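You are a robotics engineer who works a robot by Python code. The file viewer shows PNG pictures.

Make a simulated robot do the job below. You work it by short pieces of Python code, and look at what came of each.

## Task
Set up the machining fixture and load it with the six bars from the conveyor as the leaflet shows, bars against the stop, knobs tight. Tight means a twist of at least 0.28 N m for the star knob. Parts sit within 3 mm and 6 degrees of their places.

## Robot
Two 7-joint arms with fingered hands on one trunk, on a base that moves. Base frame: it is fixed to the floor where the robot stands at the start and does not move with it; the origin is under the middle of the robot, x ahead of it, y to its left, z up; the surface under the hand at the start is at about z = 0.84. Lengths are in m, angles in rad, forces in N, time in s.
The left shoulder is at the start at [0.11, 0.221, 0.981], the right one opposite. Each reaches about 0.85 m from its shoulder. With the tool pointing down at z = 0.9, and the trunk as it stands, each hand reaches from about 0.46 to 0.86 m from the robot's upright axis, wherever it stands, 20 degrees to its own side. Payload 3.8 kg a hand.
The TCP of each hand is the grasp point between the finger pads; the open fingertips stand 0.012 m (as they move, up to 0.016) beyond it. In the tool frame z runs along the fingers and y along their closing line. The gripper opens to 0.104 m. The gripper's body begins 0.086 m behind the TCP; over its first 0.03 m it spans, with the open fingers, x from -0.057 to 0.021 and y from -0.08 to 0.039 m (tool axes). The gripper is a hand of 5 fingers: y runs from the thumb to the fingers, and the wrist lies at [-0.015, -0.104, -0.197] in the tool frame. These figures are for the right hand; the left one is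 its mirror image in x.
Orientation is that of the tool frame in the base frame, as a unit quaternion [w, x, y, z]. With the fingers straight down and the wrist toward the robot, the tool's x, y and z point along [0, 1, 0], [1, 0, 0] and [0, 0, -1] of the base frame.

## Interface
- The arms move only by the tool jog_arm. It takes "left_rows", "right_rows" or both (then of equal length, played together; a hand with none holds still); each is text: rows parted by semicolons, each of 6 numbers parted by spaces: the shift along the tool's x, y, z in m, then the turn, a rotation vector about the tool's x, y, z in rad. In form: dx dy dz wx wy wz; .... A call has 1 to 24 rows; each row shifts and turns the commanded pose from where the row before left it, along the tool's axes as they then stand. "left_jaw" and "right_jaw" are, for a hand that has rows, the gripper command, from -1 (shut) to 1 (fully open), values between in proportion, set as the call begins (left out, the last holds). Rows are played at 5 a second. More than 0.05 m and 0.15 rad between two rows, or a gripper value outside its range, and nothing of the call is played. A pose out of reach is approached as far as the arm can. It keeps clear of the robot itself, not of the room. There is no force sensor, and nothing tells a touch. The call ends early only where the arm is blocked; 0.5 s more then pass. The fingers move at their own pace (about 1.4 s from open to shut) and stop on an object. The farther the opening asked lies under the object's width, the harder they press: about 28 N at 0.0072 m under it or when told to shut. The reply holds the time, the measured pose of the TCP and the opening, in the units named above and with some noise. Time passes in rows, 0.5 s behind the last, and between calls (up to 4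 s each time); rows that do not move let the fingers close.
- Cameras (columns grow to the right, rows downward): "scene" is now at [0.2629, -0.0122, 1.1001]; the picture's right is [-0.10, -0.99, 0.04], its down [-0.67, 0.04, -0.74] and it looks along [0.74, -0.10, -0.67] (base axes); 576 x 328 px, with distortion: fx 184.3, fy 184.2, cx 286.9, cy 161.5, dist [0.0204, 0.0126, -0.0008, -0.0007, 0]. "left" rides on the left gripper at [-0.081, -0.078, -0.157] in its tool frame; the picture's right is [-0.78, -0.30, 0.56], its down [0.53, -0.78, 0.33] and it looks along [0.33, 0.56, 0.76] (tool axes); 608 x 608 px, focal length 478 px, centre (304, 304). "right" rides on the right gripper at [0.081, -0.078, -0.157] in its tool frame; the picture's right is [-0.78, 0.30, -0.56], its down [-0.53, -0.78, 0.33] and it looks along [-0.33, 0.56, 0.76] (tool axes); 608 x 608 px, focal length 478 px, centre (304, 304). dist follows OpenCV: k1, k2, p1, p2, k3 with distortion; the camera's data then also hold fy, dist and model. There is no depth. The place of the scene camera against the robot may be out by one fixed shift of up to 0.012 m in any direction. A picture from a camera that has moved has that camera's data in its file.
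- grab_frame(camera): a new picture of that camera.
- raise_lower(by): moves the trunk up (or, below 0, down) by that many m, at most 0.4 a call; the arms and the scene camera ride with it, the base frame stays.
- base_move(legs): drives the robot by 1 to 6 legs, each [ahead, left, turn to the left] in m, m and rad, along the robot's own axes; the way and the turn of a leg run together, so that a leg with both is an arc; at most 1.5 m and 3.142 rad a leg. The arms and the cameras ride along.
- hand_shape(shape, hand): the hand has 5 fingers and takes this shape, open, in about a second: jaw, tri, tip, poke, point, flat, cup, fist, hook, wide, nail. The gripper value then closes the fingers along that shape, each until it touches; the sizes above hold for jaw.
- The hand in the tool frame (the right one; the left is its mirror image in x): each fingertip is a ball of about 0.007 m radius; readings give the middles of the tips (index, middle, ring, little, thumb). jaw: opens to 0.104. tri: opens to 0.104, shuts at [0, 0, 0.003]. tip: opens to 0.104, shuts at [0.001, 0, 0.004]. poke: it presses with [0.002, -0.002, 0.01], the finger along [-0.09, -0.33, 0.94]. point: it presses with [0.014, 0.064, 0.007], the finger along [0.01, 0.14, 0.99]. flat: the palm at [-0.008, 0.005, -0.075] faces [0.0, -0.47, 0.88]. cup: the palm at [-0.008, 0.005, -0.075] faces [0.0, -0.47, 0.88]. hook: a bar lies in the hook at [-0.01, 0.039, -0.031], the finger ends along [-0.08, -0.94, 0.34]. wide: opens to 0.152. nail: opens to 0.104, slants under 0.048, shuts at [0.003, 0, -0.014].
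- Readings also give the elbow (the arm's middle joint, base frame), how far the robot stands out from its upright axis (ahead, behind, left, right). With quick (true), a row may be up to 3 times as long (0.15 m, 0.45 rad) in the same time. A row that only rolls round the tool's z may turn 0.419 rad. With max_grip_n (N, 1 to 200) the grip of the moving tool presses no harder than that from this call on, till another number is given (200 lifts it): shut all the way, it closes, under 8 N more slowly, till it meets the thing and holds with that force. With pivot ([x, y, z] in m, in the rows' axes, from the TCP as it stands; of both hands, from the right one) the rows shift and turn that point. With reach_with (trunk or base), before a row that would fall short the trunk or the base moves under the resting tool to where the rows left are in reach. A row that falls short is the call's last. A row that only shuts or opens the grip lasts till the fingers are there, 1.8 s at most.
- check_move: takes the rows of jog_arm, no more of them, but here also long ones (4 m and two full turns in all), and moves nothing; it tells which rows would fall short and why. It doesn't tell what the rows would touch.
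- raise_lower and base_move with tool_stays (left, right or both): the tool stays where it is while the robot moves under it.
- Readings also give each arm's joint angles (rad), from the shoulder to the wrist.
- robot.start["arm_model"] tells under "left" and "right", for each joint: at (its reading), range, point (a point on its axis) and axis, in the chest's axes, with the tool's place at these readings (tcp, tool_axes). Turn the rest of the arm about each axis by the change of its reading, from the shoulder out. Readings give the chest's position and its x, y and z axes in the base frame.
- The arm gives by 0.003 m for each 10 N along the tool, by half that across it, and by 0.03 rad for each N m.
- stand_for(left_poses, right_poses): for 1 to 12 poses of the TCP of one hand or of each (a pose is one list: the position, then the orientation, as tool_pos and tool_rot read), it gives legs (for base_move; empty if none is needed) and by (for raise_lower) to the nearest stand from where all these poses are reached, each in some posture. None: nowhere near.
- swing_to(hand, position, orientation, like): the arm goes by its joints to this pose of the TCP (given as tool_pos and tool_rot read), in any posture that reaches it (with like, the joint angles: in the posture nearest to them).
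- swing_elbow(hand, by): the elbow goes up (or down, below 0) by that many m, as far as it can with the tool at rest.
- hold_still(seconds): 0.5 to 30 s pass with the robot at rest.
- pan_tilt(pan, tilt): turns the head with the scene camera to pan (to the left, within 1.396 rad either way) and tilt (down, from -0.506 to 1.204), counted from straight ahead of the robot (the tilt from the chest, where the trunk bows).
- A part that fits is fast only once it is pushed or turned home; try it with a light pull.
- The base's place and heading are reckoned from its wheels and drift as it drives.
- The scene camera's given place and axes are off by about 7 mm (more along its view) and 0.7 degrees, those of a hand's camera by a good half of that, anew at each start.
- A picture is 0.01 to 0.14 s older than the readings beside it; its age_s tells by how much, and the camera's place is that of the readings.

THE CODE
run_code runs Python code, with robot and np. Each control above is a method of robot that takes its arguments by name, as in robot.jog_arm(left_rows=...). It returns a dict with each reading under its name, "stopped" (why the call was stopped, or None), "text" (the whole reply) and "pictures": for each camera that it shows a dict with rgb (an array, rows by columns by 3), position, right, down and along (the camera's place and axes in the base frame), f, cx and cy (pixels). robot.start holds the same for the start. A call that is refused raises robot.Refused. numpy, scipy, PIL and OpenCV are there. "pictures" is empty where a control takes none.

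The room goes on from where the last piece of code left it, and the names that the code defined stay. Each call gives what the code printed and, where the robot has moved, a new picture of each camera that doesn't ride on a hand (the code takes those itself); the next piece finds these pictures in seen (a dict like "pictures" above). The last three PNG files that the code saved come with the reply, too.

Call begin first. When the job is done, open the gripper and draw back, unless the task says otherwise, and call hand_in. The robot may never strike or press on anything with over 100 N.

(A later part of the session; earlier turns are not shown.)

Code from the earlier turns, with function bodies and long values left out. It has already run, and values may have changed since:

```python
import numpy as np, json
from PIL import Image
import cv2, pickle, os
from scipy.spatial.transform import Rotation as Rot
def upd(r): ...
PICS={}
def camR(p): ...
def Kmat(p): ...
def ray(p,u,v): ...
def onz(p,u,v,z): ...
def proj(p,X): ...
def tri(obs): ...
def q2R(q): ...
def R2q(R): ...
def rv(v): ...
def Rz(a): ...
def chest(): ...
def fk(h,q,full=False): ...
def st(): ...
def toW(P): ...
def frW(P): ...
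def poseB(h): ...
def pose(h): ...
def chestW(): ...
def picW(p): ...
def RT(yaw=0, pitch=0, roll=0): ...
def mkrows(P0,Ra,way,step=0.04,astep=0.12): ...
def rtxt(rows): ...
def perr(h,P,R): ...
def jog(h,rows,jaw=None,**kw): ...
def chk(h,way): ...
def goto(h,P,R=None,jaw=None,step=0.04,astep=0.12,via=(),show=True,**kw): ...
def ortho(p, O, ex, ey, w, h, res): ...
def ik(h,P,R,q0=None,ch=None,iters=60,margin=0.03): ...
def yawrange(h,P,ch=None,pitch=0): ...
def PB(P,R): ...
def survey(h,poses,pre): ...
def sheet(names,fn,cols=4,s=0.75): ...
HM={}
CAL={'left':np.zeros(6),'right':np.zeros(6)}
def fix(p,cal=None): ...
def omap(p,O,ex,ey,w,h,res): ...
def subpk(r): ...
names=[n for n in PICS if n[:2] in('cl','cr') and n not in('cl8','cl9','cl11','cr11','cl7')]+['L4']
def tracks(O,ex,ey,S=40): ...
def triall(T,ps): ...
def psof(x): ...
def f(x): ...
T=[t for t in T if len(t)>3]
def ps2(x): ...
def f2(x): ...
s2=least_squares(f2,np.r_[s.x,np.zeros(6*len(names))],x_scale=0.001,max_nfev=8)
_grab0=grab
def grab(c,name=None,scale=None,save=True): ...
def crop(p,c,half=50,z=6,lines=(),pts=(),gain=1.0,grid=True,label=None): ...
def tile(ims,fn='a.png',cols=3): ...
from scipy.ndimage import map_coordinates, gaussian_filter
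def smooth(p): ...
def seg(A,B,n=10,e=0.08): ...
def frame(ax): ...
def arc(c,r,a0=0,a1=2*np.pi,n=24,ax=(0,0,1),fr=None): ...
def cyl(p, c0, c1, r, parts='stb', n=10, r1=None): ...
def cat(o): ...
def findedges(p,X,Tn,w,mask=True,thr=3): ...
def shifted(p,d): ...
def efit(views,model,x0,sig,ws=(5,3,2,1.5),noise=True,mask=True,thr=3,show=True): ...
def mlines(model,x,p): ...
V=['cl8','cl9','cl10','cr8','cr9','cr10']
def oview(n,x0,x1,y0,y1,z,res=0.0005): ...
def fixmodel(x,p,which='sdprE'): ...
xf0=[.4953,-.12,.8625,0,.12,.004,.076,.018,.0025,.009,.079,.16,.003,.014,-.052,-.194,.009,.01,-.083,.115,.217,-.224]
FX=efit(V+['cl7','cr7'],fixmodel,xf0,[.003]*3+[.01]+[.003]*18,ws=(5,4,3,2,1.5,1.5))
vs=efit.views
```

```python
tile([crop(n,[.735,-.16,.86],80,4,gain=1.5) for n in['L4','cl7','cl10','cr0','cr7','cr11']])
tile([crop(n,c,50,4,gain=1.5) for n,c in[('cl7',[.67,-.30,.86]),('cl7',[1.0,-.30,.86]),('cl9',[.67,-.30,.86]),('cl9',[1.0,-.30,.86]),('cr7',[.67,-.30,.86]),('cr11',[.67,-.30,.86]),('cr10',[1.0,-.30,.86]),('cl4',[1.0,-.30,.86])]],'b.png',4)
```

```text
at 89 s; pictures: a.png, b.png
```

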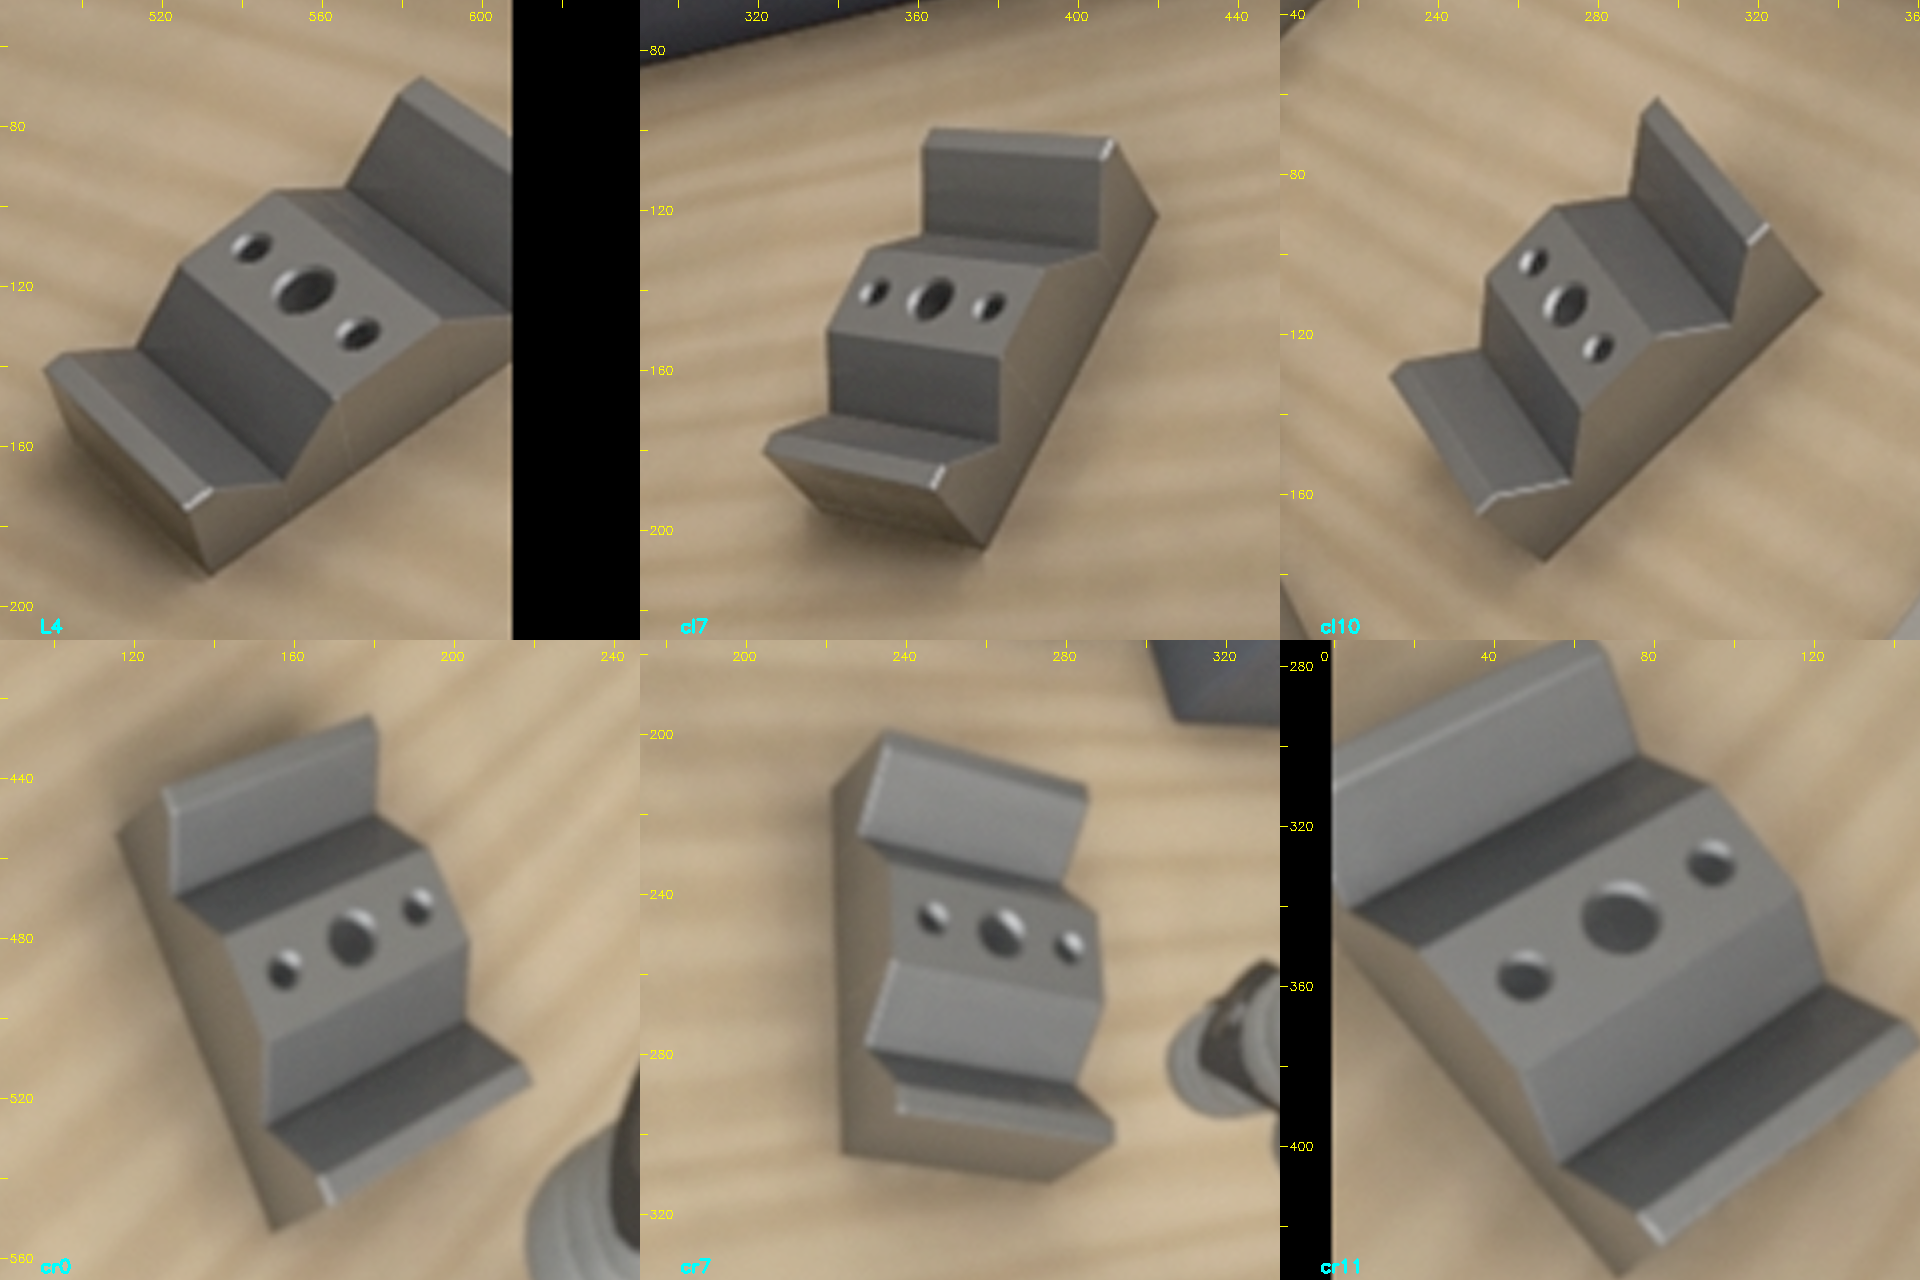

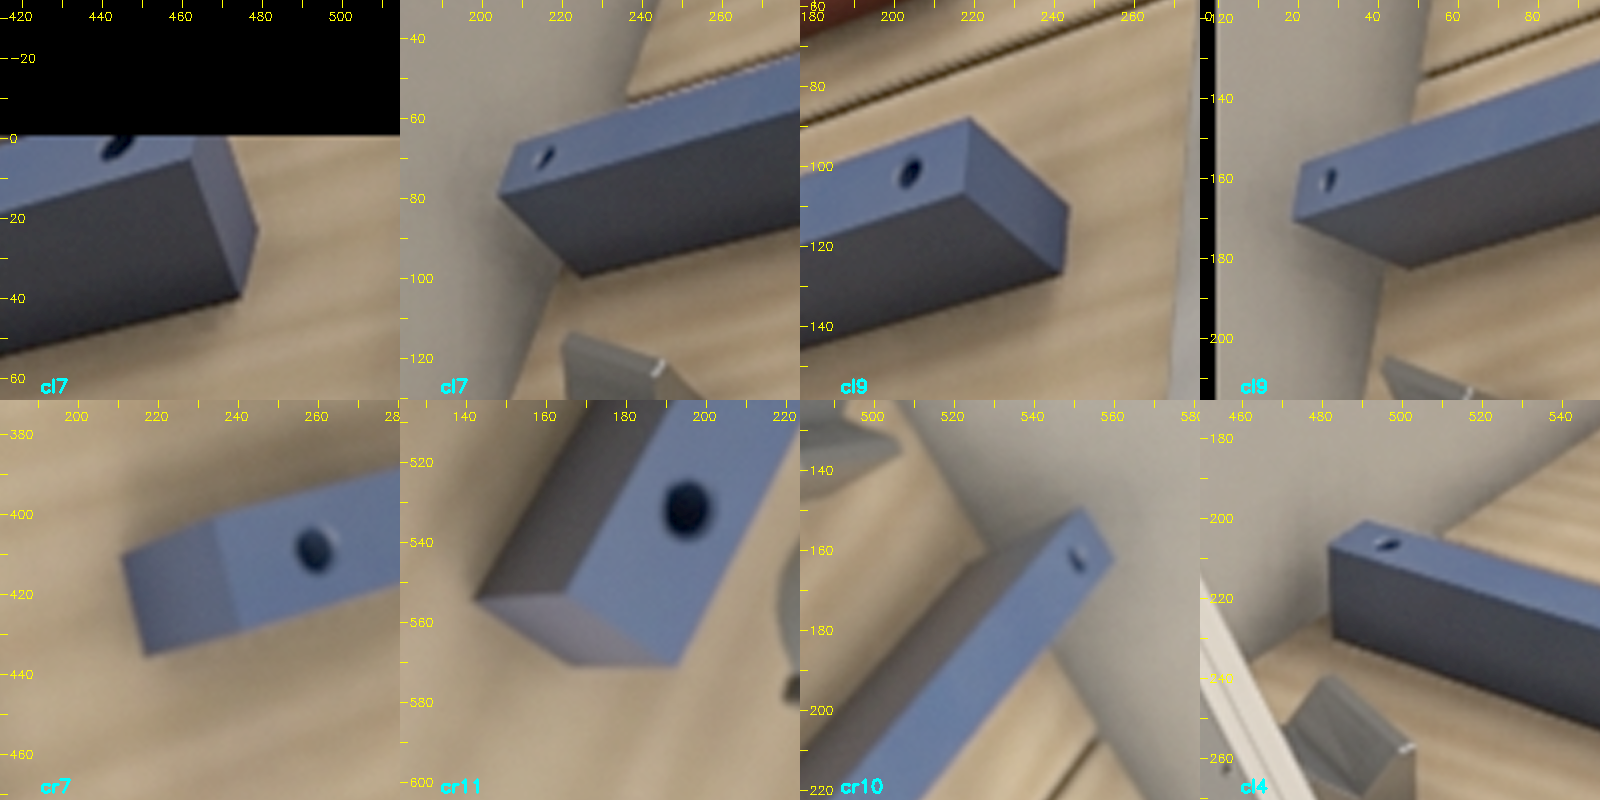

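```python
def T3(*a):
    X,e=tri([(PICS[a[i]],a[i+1],a[i+2]) for i in range(0,len(a),3)]);print(X,np.round(np.array(e)*1000,1));return X
h0=T3('L4',555.5,121,'cl7',363,142.5,'cl10',271.5,113,'cr0',174.5,480,'cr7',263.5,250,'cr11',71.5,343)
h1=T3('L4',569,132,'cl7',377.5,144,'cl10',280,123.5,'cr0',157.5,488,'cr7',246.5,245.5,'cr11',47.5,357)
for c in [('cl7',363,189.5,'cl10',250,164.5,'cr0',127,443,'cr7',234.5,199),('cl7',377,204.5,'cl10',266.5,176.5,'cr0',115.5,454,'cr7',221,214),('cl7',380,178,'cl10',273,157,'cr0',130,469.5,'cr7',228,225),('cl7',380.5,157,'cl10',275.5,138.5,'cr0',142,480,'cr7',236.5,234),('cl7',366.5,184,'cl10',254,160.5,'cr0',129.5,447.5)]:
    X=T3(*c);d=(h0-h1)/np.linalg.norm(h0-h1);print('  loc',(X-h0)@d,(X-h0)@np.cross([0,0,1],d),X[2]-h0[2])
a=T3('cl9',204,101.5,'cr7',259,409,'cr11',195,532);b=T3('cl7',216,70,'cl9',27.5,160.5,'cr10',551,162,'cl4',496.5,206)
T3('cl7',475,40,'cl9',242,127,'cr7',210.5,410,'cr11',141.5,554);T3('cl7',462,5,'cl9',217,107,'cr7',234,401,'cr11',165,553);T3('cl9',219,88,'cr7',240.5,429.5,'cr11',193,571)
```

```text
[ 0.7376 -0.1581  0.8726] [0.5 0.4 1.1 1.  0.3 0.5]
[ 0.7201 -0.1537  0.8731] [0.5 0.3 0.9 1.  0.7 0.7]
[ 0.7227 -0.1057  0.8715] [0.7 0.8 0.8 0.3]
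  loc -0.027087049870738743 0.047244862456384686 -0.0010374948358081726
[ 0.7225 -0.106   0.8427] [0.3 0.8 0.8 0.2]
  loc -0.026321151611484815 0.04689301188163444 -0.02988217121996084
[ 0.7171 -0.1256  0.8579] [0.5 1.4 1.2 0.4]
  loc -0.02731999553774016 0.02651812252121032 -0.014649238069936565
[ 0.7148 -0.1404  0.8707] [0.2 0.9 0.7 0.6]
  loc -0.026346552008327393 0.011662219246313077 -0.0018982054242366875
[ 0.7208 -0.1109  0.8721] [0.3 0.7 0.5]
  loc -0.0276622371908185 0.04173082178436242 -0.00043144950481244226
[ 0.6817 -0.2962  0.886 ] [1.2 0.6 0.9]
[ 1.0043 -0.2979  0.8856] [1.1 0.8 1.  1.2]
[ 0.6625 -0.2854  0.8433] [0.4 1.1 0.6 1. ]
[ 0.6627 -0.2854  0.8856] [0.3 0.6 0.7 0.5]
[ 0.6628 -0.3071  0.8853] [0.9 0.4 0.6]
at 89 s; pictures: none, as the robot has not moved
```

```python
def inpoly(q,poly):
    x,y=q[...,0],q[...,1];ins=np.zeros(x.shape,bool)
    for (a,b),(c,d) in zip(poly,np.roll(poly,-1,0)):
        if b!=d: ins^=((b>y)!=(d>y))&(x<(c-a)*(y-b)/(d-b)+a)
    return ins
def prism(prof,w,holes=(),ds=0.004,skip=()):
    prof=np.array(prof,float)
    def edges(C):
        o=[]
        for i,((a,b),(c,d)) in enumerate(zip(prof,np.roll(prof,-1,0))):
            n=int(np.clip(np.hypot(c-a,d-b)/ds,1,30))
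            if np.hypot(c-a,d-b)>0.006:
                for sx in(-w/2,w/2):o.append(seg([sx,a,b],[sx,c,d],max(n,2),0.15 if n<8 else .05))
            if i not in skip:o.append(seg([-w/2,a,b],[w/2,a,b],int(np.clip(w/ds,3,30)),.12))
        out=[]
        for X,Tn in o:
            d=C-X;d/=np.linalg.norm(d,axis=1)[:,None];S=X[:,None]+d[:,None]*np.r_[.0003,np.arange(1,60)*.001][None,:,None]
            v=~((np.abs(S[...,0])<w/2)&inpoly(S[...,1:],prof)).any(1)
            if v.sum()>1:out.append((X[v],Tn[v]))
        for c,r in holes:
            if C[2]>c[2]:out.append(arc(c,r,n=16))
        return out
    return edges
def vprof(L=.047,H=.028,vc=.027,vd=.015): return [(-L,0),(L,0),(L,H),(vc+vd,H),(vc,H-vd),(vc-vd,H),(-vc+vd,H),(-vc,H-vd),(-vc-vd,H),(-L,H)]
VB=prism(vprof(),.054,[((0,0,.028),.0053),((.018,0,.028),.0035),((-.018,0,.028),.0035)])
STOP=prism([(-.18,0),(.18,0),(.18,.042),(-.18,.042)],.022,[((0,.16,.042),.0045),((0,-.16,.042),.0045)],ds=.005)
def pfit(views,part,P,R,sig=(.004,.004,.002,.002,.002,.05),**kw):
    # pose fit of a part; rotation delta in world axes
    views=[PICS[v] if isinstance(v,str) else v for v in views];P=np.array(P,float)
    E={id(v['rgb']):cat(part(R.T@(v['position']-P))) for v in views}
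    def model(x,p):
        X,Tn=E[id(p['rgb'])];Rr=rv(x[3:])@R;return [(X@Rr.T+x[:3],Tn@Rr.T)]
    x=efit(views,model,np.r_[P,0,0,0],sig,**kw);return x[:3],rv(x[3:])@R
def plines(part,P,R,p,col=(0,255,0)):
    p=PICS[p] if isinstance(p,str) else p
    return [(X@R.T+P,col) for X,_ in part(R.T@(p['position']-P))]
def yawof(R): return np.arctan2(R[1,0],R[0,0])
OBJ={}
vv=['L4','cl7','cl10','cr0','cr7','cr11']
OBJ['v2']=pfit(vv,VB,[.7376,-.1581,.8436],Rz(-.246));vs=efit.views
ims=[crop(vs[i],[.735,-.16,.86],70,4,plines(VB,*OBJ['v2'],vs[i]),gain=1.5) for i in(0,1,5)]
OBJ['stop']=pfit(['cl7','cl9','cr7','cr11','cr10','cl4'],STOP,[.843,-.297,.8436],Rz(np.pi/2-.005));vs=efit.views
ims+=[crop(vs[i],c,70,4,plines(STOP,*OBJ['stop'],vs[i]),gain=1.5) for i,c in((0,[1,-.3,.86]),(1,[.68,-.3,.86]),(3,[.68,-.3,.86]))]
tile(ims)
tile([oview(n,.70,1.06,-.33,.08,.8716,.0007) for n in['L4','cr0','cr10']],'b.png')
```

```text
fit [ 0.7337 -0.1577  0.8493  0.0007 -0.0011  0.0028] sd*1e3 [0.3  0.29 0.32 1.32 1.43 1.17] n 1433 med px 0.43 inl 0.68
fit [ 0.8425 -0.2959  0.8442  0.0039  0.      0.0045] sd*1e3 [0.37 0.35 0.42 1.48 0.86 0.75] n 607 med px 0.17 inl 0.86
at 89 s; pictures: a.png, b.png
```

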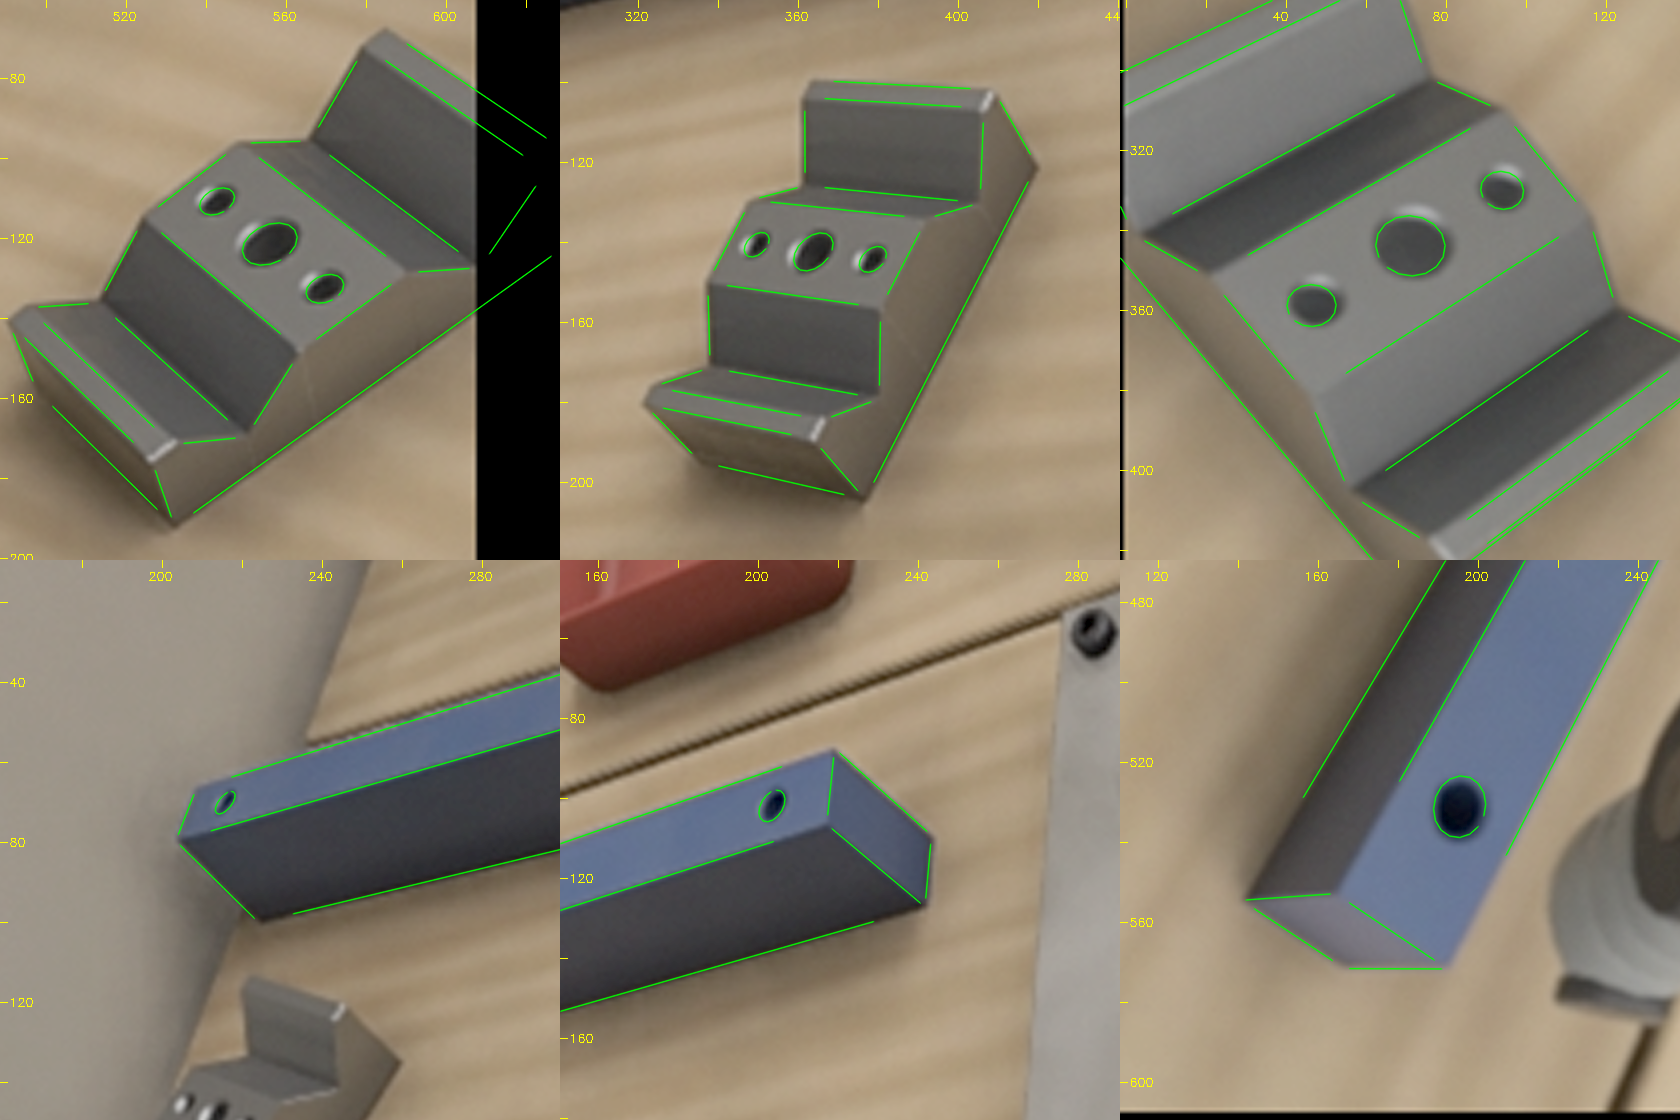

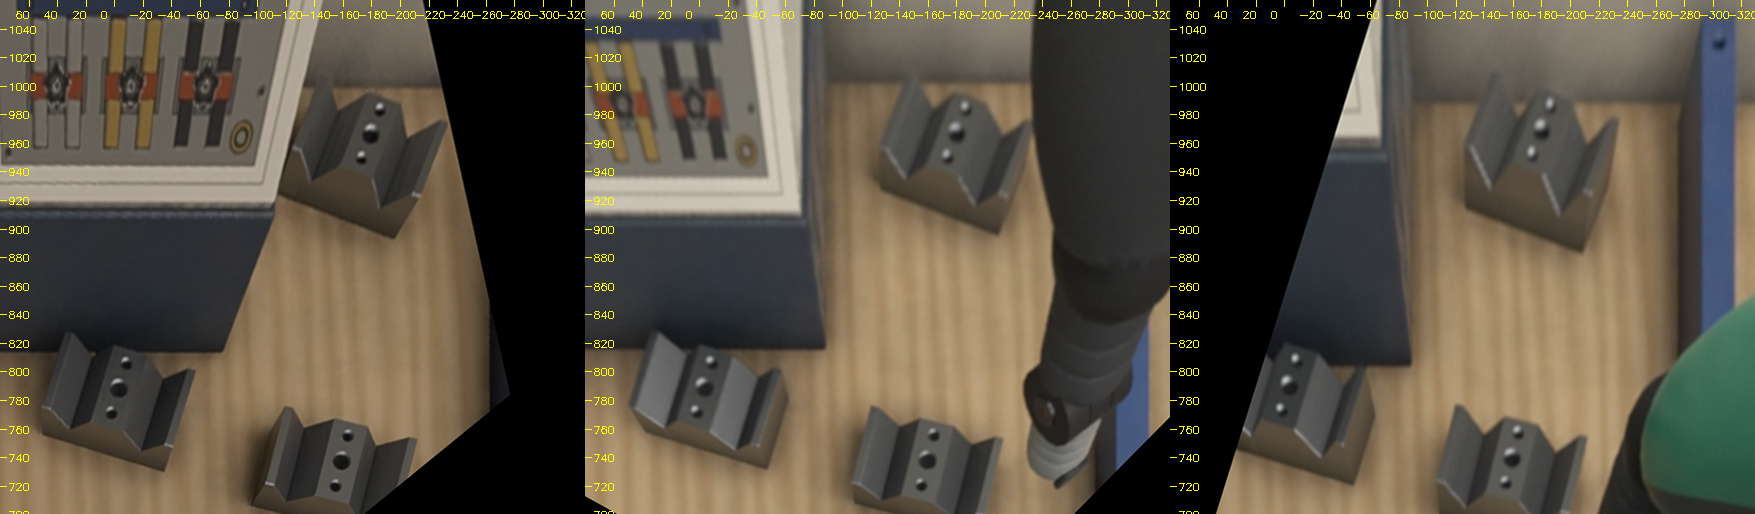

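```python
ZT=0.8438
VB0=prism(vprof(),.054)
P=np.array([.7376,-.1581,ZT]);R=Rz(-.244)
E_={id(PICS[v]['rgb']):cat(VB0(R.T@(PICS[v]['position']-P))) for v in vv}
def vm(x,p):
    X,Tn=E_[id(p['rgb'])];Y=np.c_[X[:,0]*x[4]/.054,np.sign(X[:,1])*np.interp(np.abs(X[:,1]),[0,.012,.027,.042,.047],[0,*x[5:9]]),np.interp(X[:,2],[0,.013,.028],[0,x[9],x[10]])]
    Rr=Rz(x[3]);return [(Y@Rr.T+x[:3],Tn@Rr.T)]
x=efit(vv,vm,[*P,-.244,.054,.012,.027,.042,.047,.013,.028],[.003,.003,.0003,.02]+[.002]*7)
```

```text
fit [ 0.7369 -0.1584  0.8436 -0.2447  0.0554  0.0122  0.0268  0.0417  0.0477  0.0149  0.0296] sd*1e3 [0.36 0.28 0.28 0.93 0.09 0.04 0.04 0.06 0.05 0.14 0.11] n 1160 med px 0.15 inl 0.92
at 89 s; pictures: none, as the robot has not moved
```

```python
VB=prism(vprof(.0478,.0298,.0269,.0148),.0555,[((0,0,.0298),.0054),((.018,0,.0298),.0036),((-.018,0,.0298),.0036)])
OBJ['v2']=pfit(vv,VB,[.7369,-.1584,ZT],Rz(-.2447))
OBJ['v1']=pfit(['L4','cl4','cl6','cr0','cr1','cr4'],VB,[.787,-.003,ZT],Rz(-.29),ws=(7,5,3,2,1.5))
OBJ['v3']=pfit(['L4','cl10','cr0','cr10','cr11'],VB,[.964,-.179,ZT],Rz(-.35),ws=(7,5,3,2,1.5))
for k,(P,R) in OBJ.items(): print(k,P,yawof(R))
way=[(np.array([.5,-.4,1.12]),RT(.6)),(np.array([.33,-.5,1.08]),RT(2.0,-.2))]
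print(chk('right',way))
```

```text
fit [ 0.7373 -0.1583  0.8427  0.0021 -0.0021  0.0005] sd*1e3 [0.29 0.29 0.29 1.15 1.25 0.94] n 1487 med px 0.19 inl 0.85
fit [ 0.7878 -0.0031  0.8427  0.0011 -0.0019 -0.0083] sd*1e3 [0.3  0.29 0.31 1.23 1.32 1.03] n 1514 med px 0.20 inl 0.83
fit [ 0.9652 -0.1788  0.8427  0.0013  0.0003 -0.0199] sd*1e3 [0.44 0.36 0.4  1.35 1.43 1.59] n 1130 med px 0.21 inl 0.83
v2 [ 0.7373 -0.1583  0.8427] -0.24418590830327708
stop [ 0.8425 -0.2959  0.8442] 1.5702593879436815
v1 [ 0.7878 -0.0031  0.8427] -0.29832046151641933
v3 [ 0.9652 -0.1788  0.8427] -0.36990504178024447
every row is in reach
right fingertips at the last pose, as now bent (base frame): [[0.063, -0.512, 1.068], [0.08, -0.51, 1.067], [0.097, -0.509, 1.071], [0.112, -0.506, 1.09], [0.076, -0.626, 1.092]]
at 89 s; pictures: scene
```

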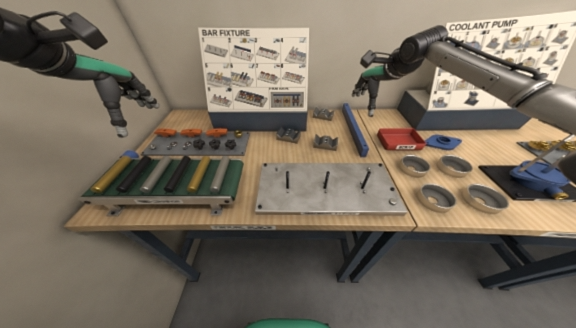

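```python
goto('right',*way[1],via=way[:1]);st()
p=grab('right','B1')
```

```text
right at [ 0.3264 -0.4996  1.0832] err mm,deg [-3.61  0.37  3.2 ] [-0.02 -0.01 -0.05] gap 0.1038 q [1.368, 1.614, -1.045, 1.583, 2.021, -1.983, -1.887]
left [0.5334, 0.1475, 1.1192] [0.0, 0.824, 0.567, 0.002] gap 0.1037 q [1.422, 1.353, -0.998, 1.965, 1.293, -1.374, 0.592] elb [0.2475, 0.4404, 1.2038]
right [0.0725, -0.5664, 1.0832] [0.003, -0.03, 0.995, -0.1] gap 0.1038 q [1.368, 1.614, -1.045, 1.583, 2.021, -1.983, -1.887] elb [-0.1894, -0.4774, 1.2164]
base [-0.0523, 0.0172, -0.375] chest [-0.0563, 0.02, 1.2117] [0.9289, -0.3616, -0.0803] trunk [-0.284, 0.172] out [0.572, 0.381, 0.571, 0.604] t 93.7
at 94 s; pictures: scene, B1.png
```

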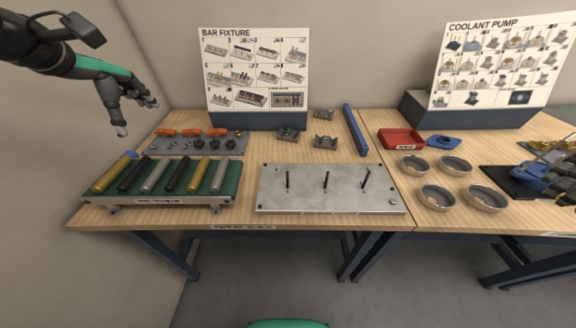

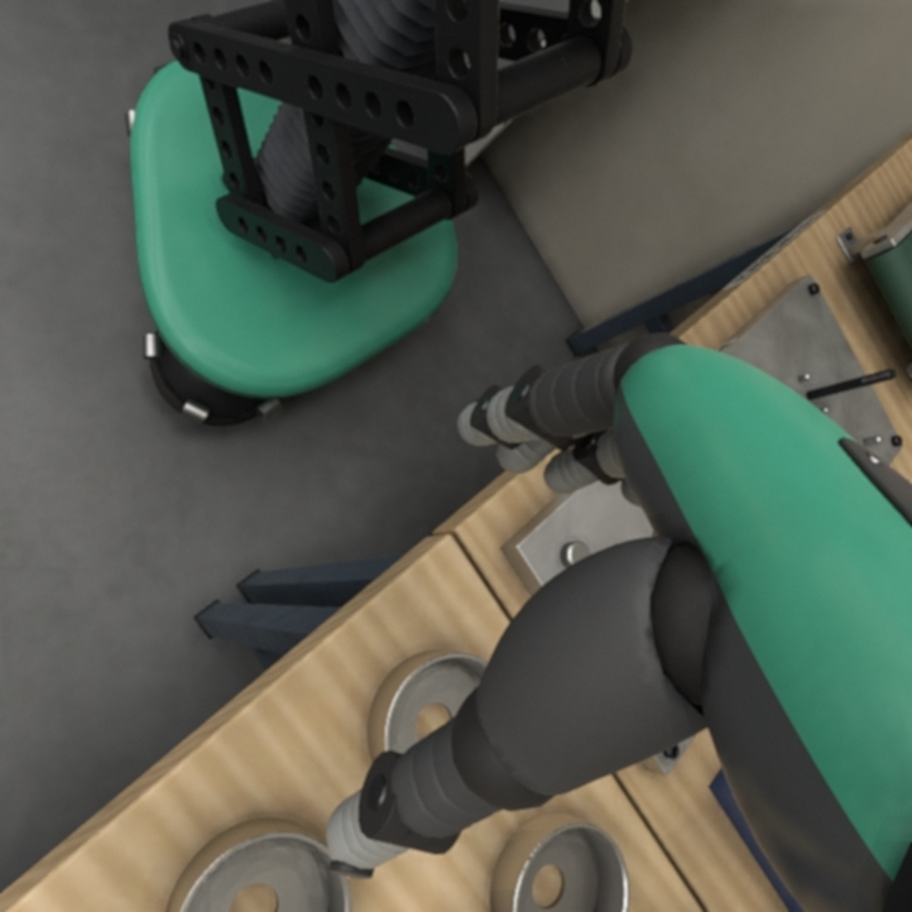

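```python
for n,(u,v,z) in dict(wheelA=(150,345,.1),wheelB=(195,412,.1),wheelC=(270,408,.06),rearwheel=(130,122,.1),side=(136,230,.22),cornerFR=(240,392,.22),front=(370,358,.22),cornerFL=(457,270,.22),leg=(240,587,0),leg2=(195,620,0),legL=(567,342,0),wall=(530,250,0)).items(): print(n,onz(p,u/1.5,v/1.5,z))
for z in(.6,.7,.8): print(z,onz(p,470/1.5,135/1.5,z),onz(p,625/1.5,60/1.5,z),onz(p,180/1.5,40/1.5,z))
goto('right',np.array([.5,-.35,1.12]),RT(.3))
```

```text
wheelA [ 0.0321 -0.255   0.1   ]
wheelB [ 0.1547 -0.2587  0.1   ]
wheelC [ 0.2088 -0.1385  0.06  ]
rearwheel [-0.2927 -0.071   0.1   ]
side [-0.0926 -0.2089  0.22  ]
cornerFR [ 0.1746 -0.2202  0.22  ]
front [ 0.2335 -0.0082  0.22  ]
cornerFL [0.1845 0.2376 0.22  ]
leg [ 0.4331 -0.3425  0.    ]
leg2 [ 0.4319 -0.4302  0.    ]
legL [0.436  0.5692 0.    ]
wall [0.2127 0.6197 0.    ]
0.6 [0.0886 0.0653 0.6   ] [0.0858 0.3929 0.6   ] [-0.1074 -0.1953  0.6   ]
0.7 [ 0.1161 -0.0315  0.7   ] [0.1138 0.2465 0.7   ] [-0.0501 -0.2526  0.7   ]
0.8 [ 0.1436 -0.1282  0.8   ] [0.1417 0.1001 0.8   ] [ 0.0071 -0.3098  0.8   ]
right at [ 0.5001 -0.3505  1.12  ] err mm,deg [ 0.06 -0.47  0.  ] [-0.05  0.15  0.01] gap 0.1038 q [1.471, 1.389, -1.079, 1.84, 1.532, -1.251, 0.147]
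at 97 s; pictures: scene
```

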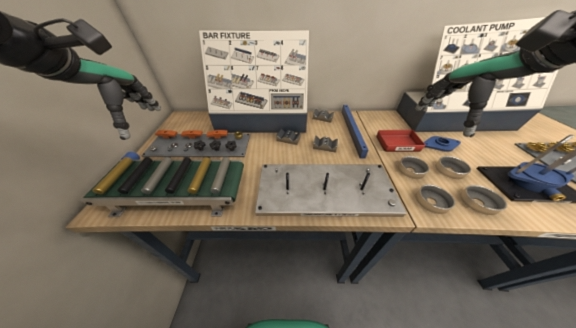

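```python
tile([crop(n,c,110,3,gain=1.5) for n,c in[('cr0',[.86,-.08,.9]),('cr7',[.9,-.08,.89]),('cr11',[.92,-.08,.88]),('cl6',[.84,-.03,.89]),('cl0',[.84,.33,.89]),('cl1',[.84,.33,.89])]])
```

```text
at 97 s; pictures: a.png
```

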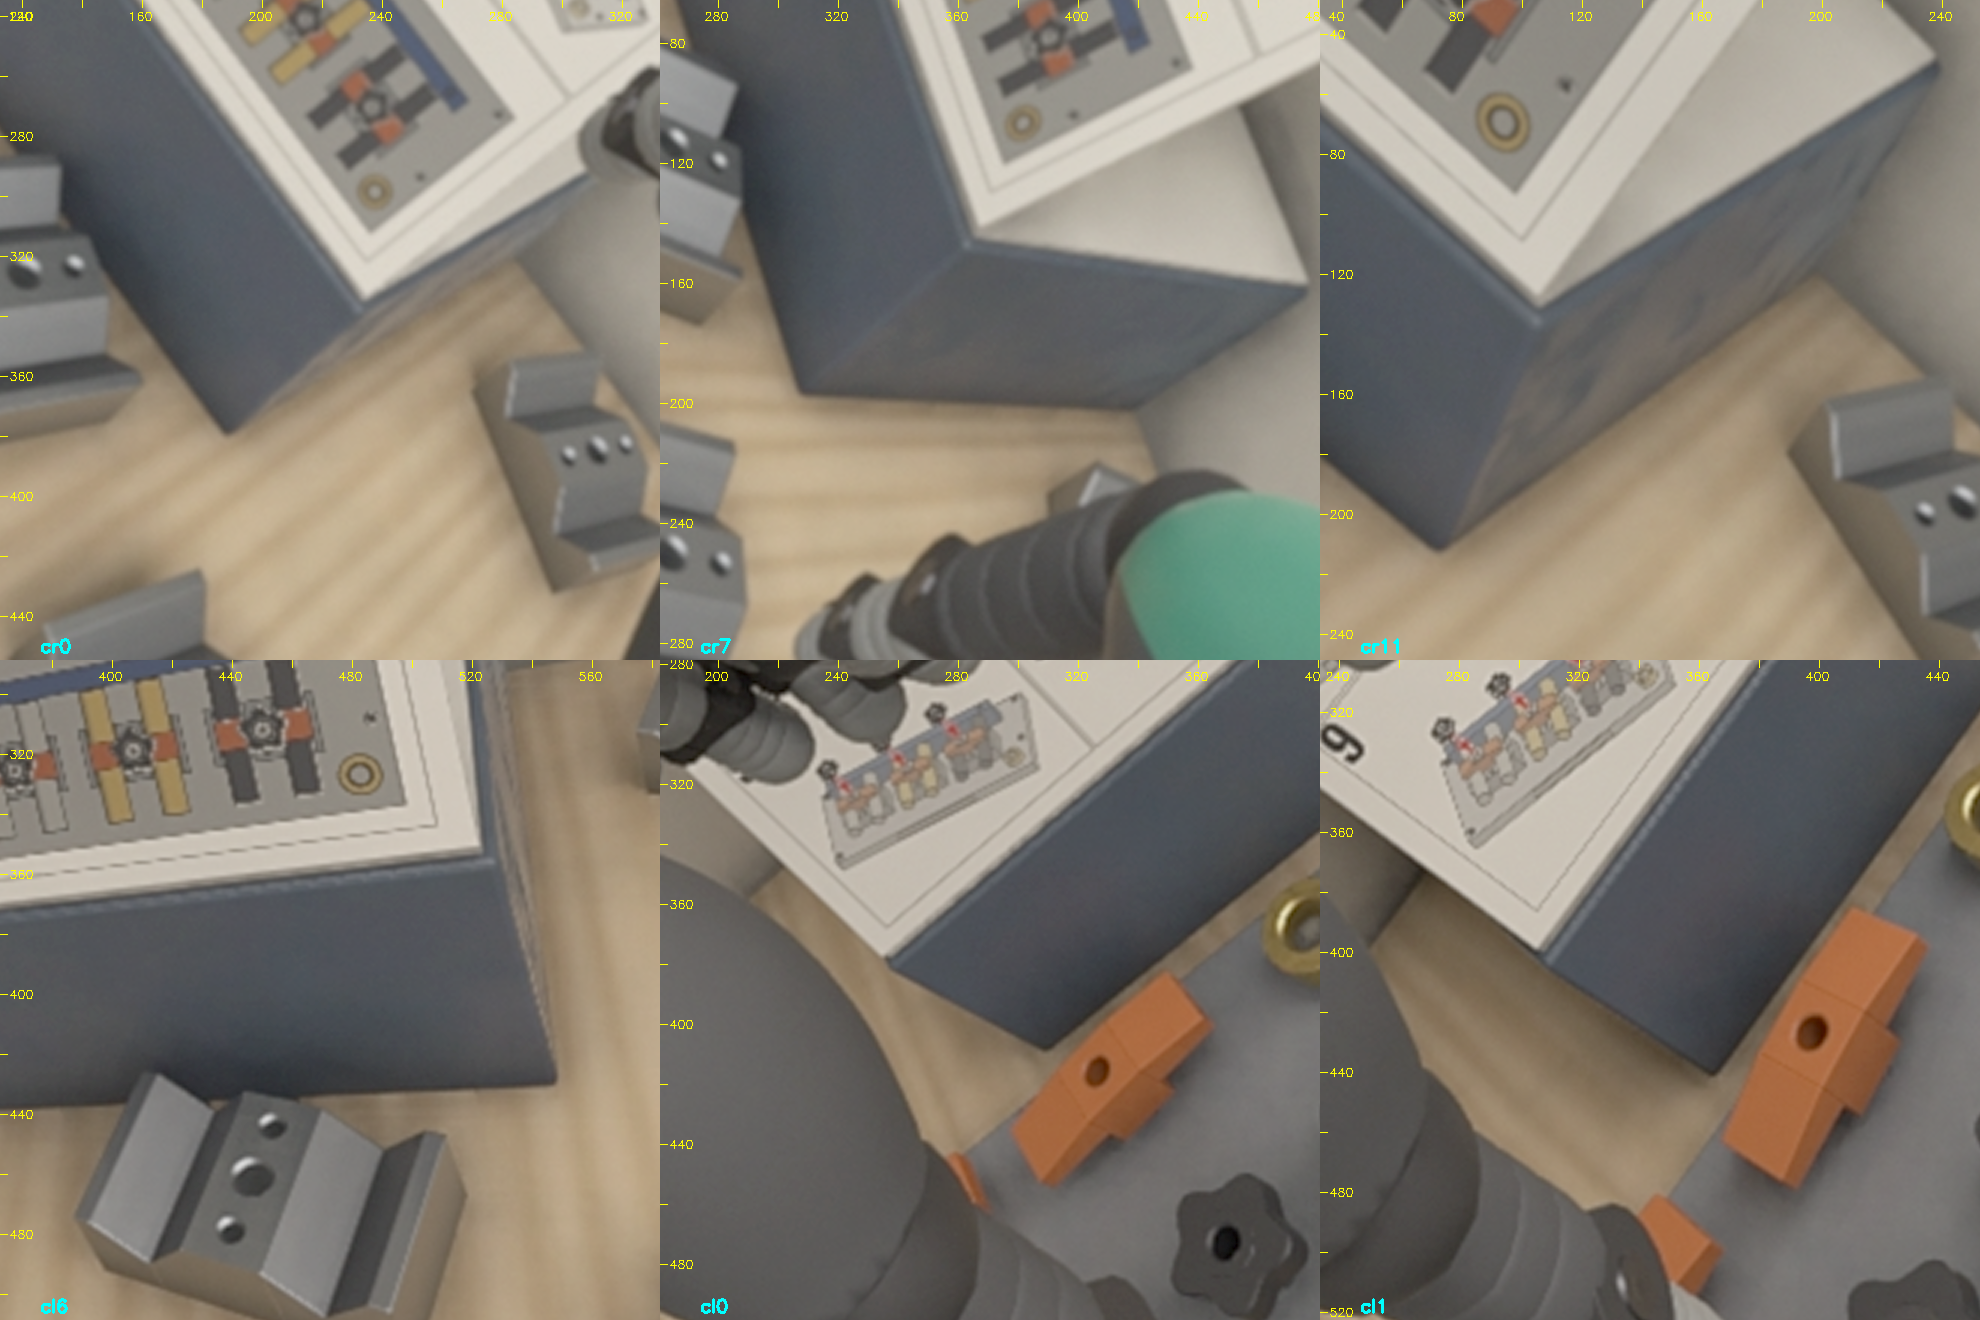

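```python
T3('cr0',189,380,'cr7',307,196,'cr11',72,212,'cl6',548,430);T3('cr0',233,338,'cr7',363,146,'cr11',106,136,'cl6',527,355);T3('cr7',476,162,'cr11',239,51)
T3('cl0',310,409,'cl1',365,441);T3('cl0',257,379,'cl1',308,401)
T3('cl0',35,165,'cl1',28,191,'cl5',41,148)
print(onz(PICS['cr11'],200,122,ZT))
survey('left',[([.68,.42,1.02],-15,0,0),([.66,.40,1.0],15,0,0),([.66,.28,1.02],-20,0,0),([.45,.38,1.08],-10,-10,0),([.45,.25,1.08],-10,-10,0)],'tl');st()
sheet(['tl%d'%i for i in range(5)],'a.png',3,1)
```

```text
[ 0.8336 -0.0851  0.8494] [0.9 0.7 0.8 0.3]
[ 0.8347 -0.0844  0.9441] [0.4 0.6 0.1 0.7]
[ 1.0263 -0.0847  0.9452] [0.1 0.1]
[0.84   0.3414 0.8398] [0.1 0.1]
[0.8397 0.3395 0.9407] [0.4 0.4]
[0.9926 0.3382 1.2059] [0.9 0.9 1.8]
[ 1.035  -0.0875  0.8438]
tl0 [ 0.9  1.  -1.2] [ 0.  -0.2  0.1] [1.424, 0.764, -1.002, 0.744, 1.389, -1.117, -0.391]
tl1 [ 1.  -0.8  0.2] [ 0.3 -0.3 -0.2] [1.377, 0.916, -1.168, 1.204, 1.018, -1.117, 0.565]
tl2 [-1.6 -0.6  3.6] [-0.4  0.2  0.3] [1.401, 0.812, -1.138, 1.22, 1.323, -1.101, 0.012]
tl3 [ 2.2 -1.1 -0.1] [-0.1 -0.1 -0.3] [1.321, 1.497, -1.0, 1.918, 1.52, -1.351, 0.246]
tl4 [ 1.5  0.8 -0.1] [ 0.  -0.1  0.4] [1.419, 1.251, -1.075, 2.089, 1.361, -1.47, 0.639]
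left [0.4592, 0.0888, 1.0799] [-0.075, 0.866, 0.493, -0.042] gap 0.1038 q [1.419, 1.251, -1.075, 2.089, 1.361, -1.47, 0.639] elb [0.2656, 0.4217, 1.2024]
right [0.2883, -0.4898, 1.1197] [-0.001, 0.731, 0.683, -0.001] gap 0.1038 q [1.478, 1.391, -1.084, 1.838, 1.536, -1.251, 0.143] elb [-0.1289, -0.4884, 1.2161]
base [-0.0523, 0.0172, -0.375] chest [-0.0577, 0.0198, 1.217] [0.9291, -0.3617, -0.0766] trunk [-0.284, 0.172] out [0.578, 0.381, 0.563, 0.57] t 108.5
at 108 s; pictures: scene, a.png
```

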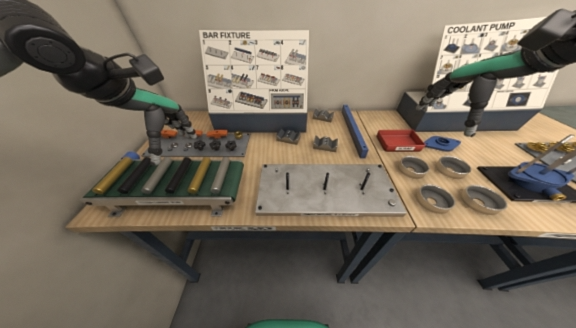

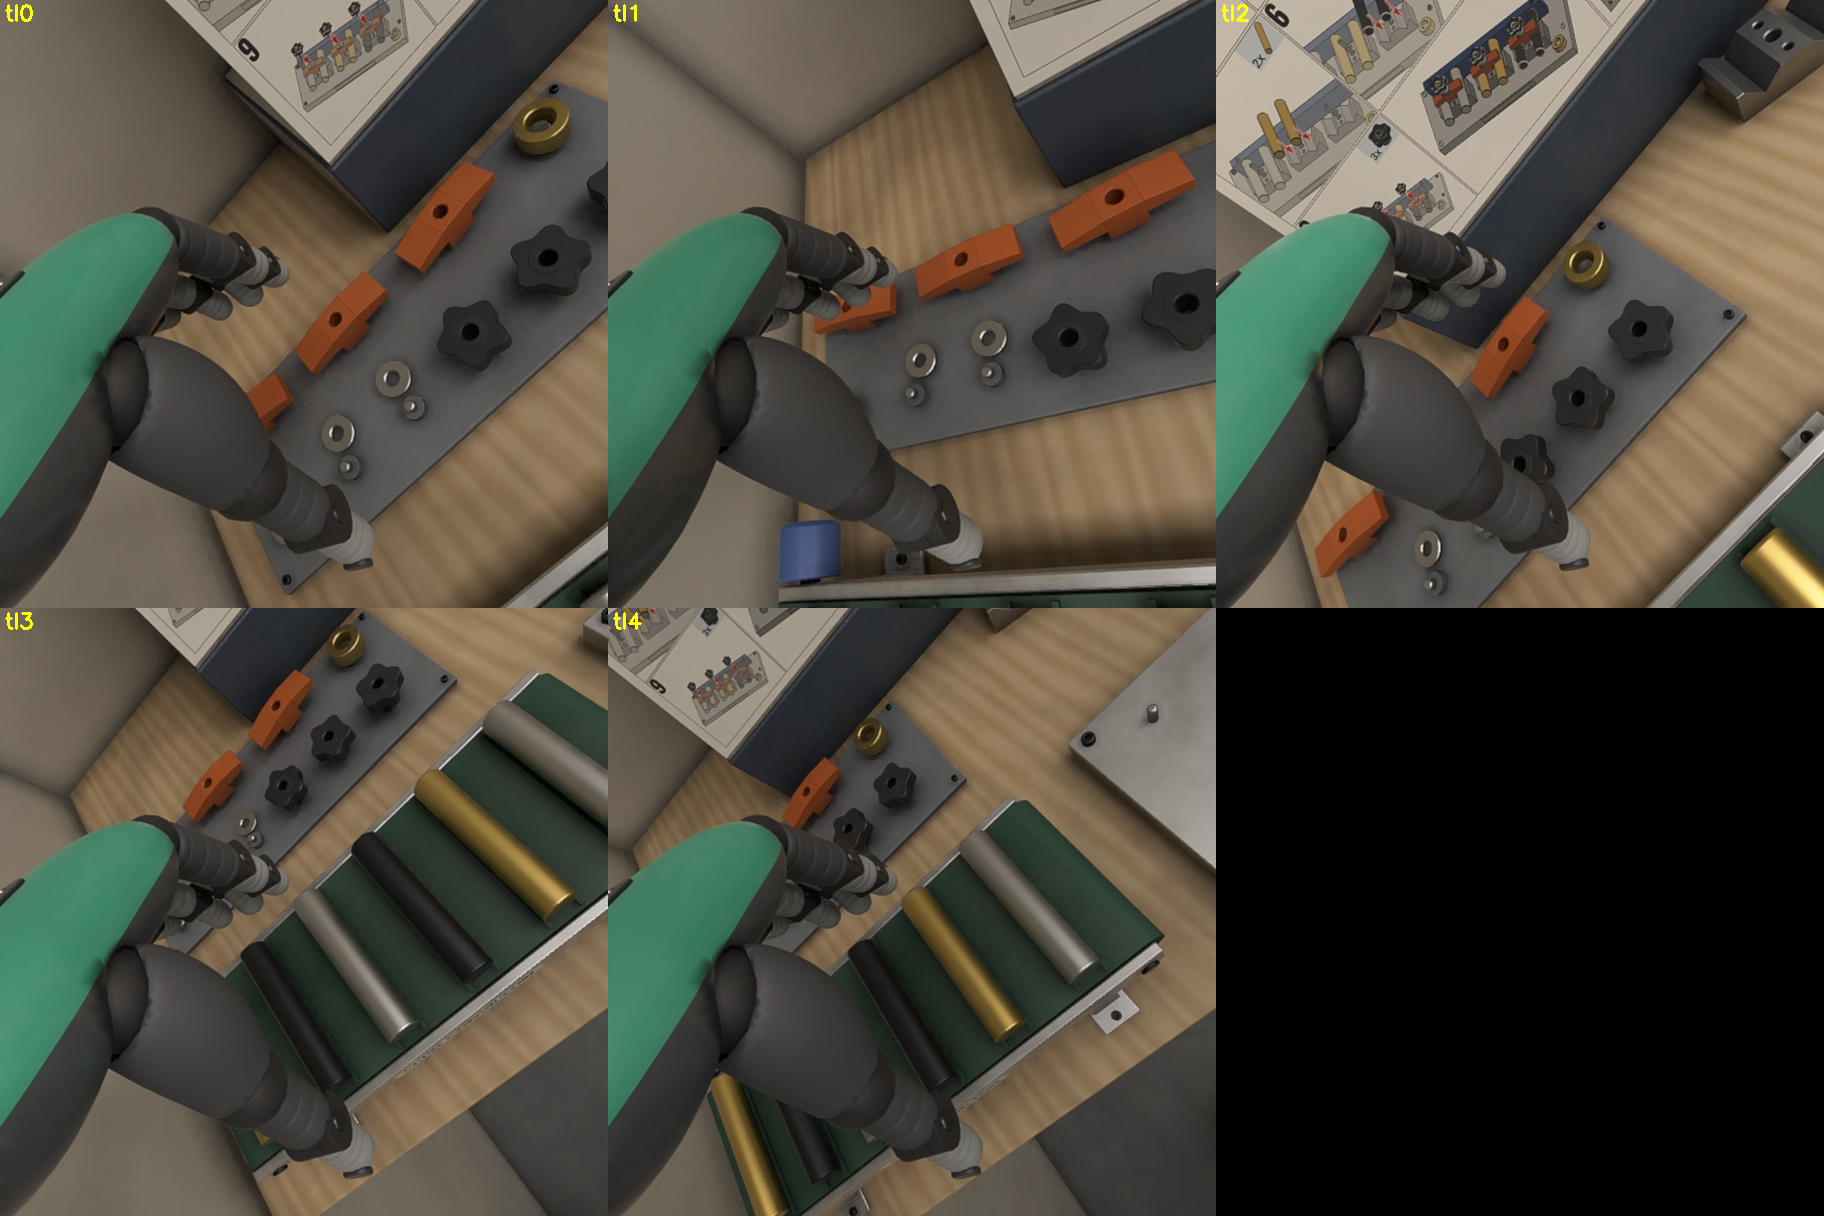

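```python
g=T3('tl0',541,120,'tl2',369,262,'tl3',345,36,'tl4',263,125)
c1=T3('tl0',440,211,'tl1',507,197,'tl2',287,344,'tl3',276,97);c2=T3('tl0',335,319,'tl1',353,259,'tl3',208,174);c3=T3('tl1',238,306,'tl2',127,534)
k1=T3('tl2',423,329,'tl3',378,76,'tl4',284,174);k2=T3('tl0',549,258,'tl1',579,303,'tl2',362,398,'tl3',328,128);k3=T3('tl0',470,332,'tl1',461,338,'tl3',283,177)
w1=T3('tl0',392,378,'tl1',379,338,'tl3',246,215);w2=T3('tl0',337,433,'tl1',311,360,'tl2',211,548)
T3('tl0',287,579,'cl5',113,575)
def circ_model(specs):
    return None
def ringm(x,p): 
    c=np.r_[x[:2],x[2]];t=np.r_[x[:2],x[3]];return cyl(p,c,t,x[4],'stb',10)+[arc(t,x[5],n=16)]
rv_=['tl0','tl2','tl3','cl11','cl1','cl0','cr3']
xr=efit(rv_,ringm,[*g[:2],g[2]-.014,g[2],.017,.0105],.003);vs=efit.views
ims=[crop(vs[i],g,45,5,mlines(ringm,xr,vs[i]),gain=1.4) for i in(0,1)]
ims+=[crop(n,c,70,3,gain=1.5) for n,c in[('tl1',c1),('tl0',c1),('tl3',k1),('cr1',k1),('tl3',[.45,.37,.93]),('tl4',[.45,.2,.93])]]
tile(ims,cols=4)
```

```text
[0.7899 0.2147 0.8655] [2.  1.3 1.  0.6]
[0.7862 0.308  0.8831] [1.3 0.8 0.7 0.8]
[0.7867 0.4173 0.8836] [0.9 0.7 0.6]
[0.7915 0.5336 0.8752] [0. 0.]
[0.7044 0.2286 0.8835] [0.5 0.1 0.5]
[0.7049 0.2925 0.8841] [0.4 0.5 0.8 0.4]
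[0.7056 0.3563 0.8831] [0.8 0.7 0.5]
[0.7337 0.4189 0.8537] [0.8 0.8 0.9]
[0.733  0.4792 0.8529] [0.8 0.2 0.7]
[0.683  0.5817 0.8405] [0. 0.]
fit [0.7883 0.2167 0.8556 0.8707 0.0176 0.0099] sd*1e3 [0.57 0.28 0.77 0.73 0.06 0.06] n 379 med px 0.25 inl 0.82
at 108 s; pictures: a.png
```

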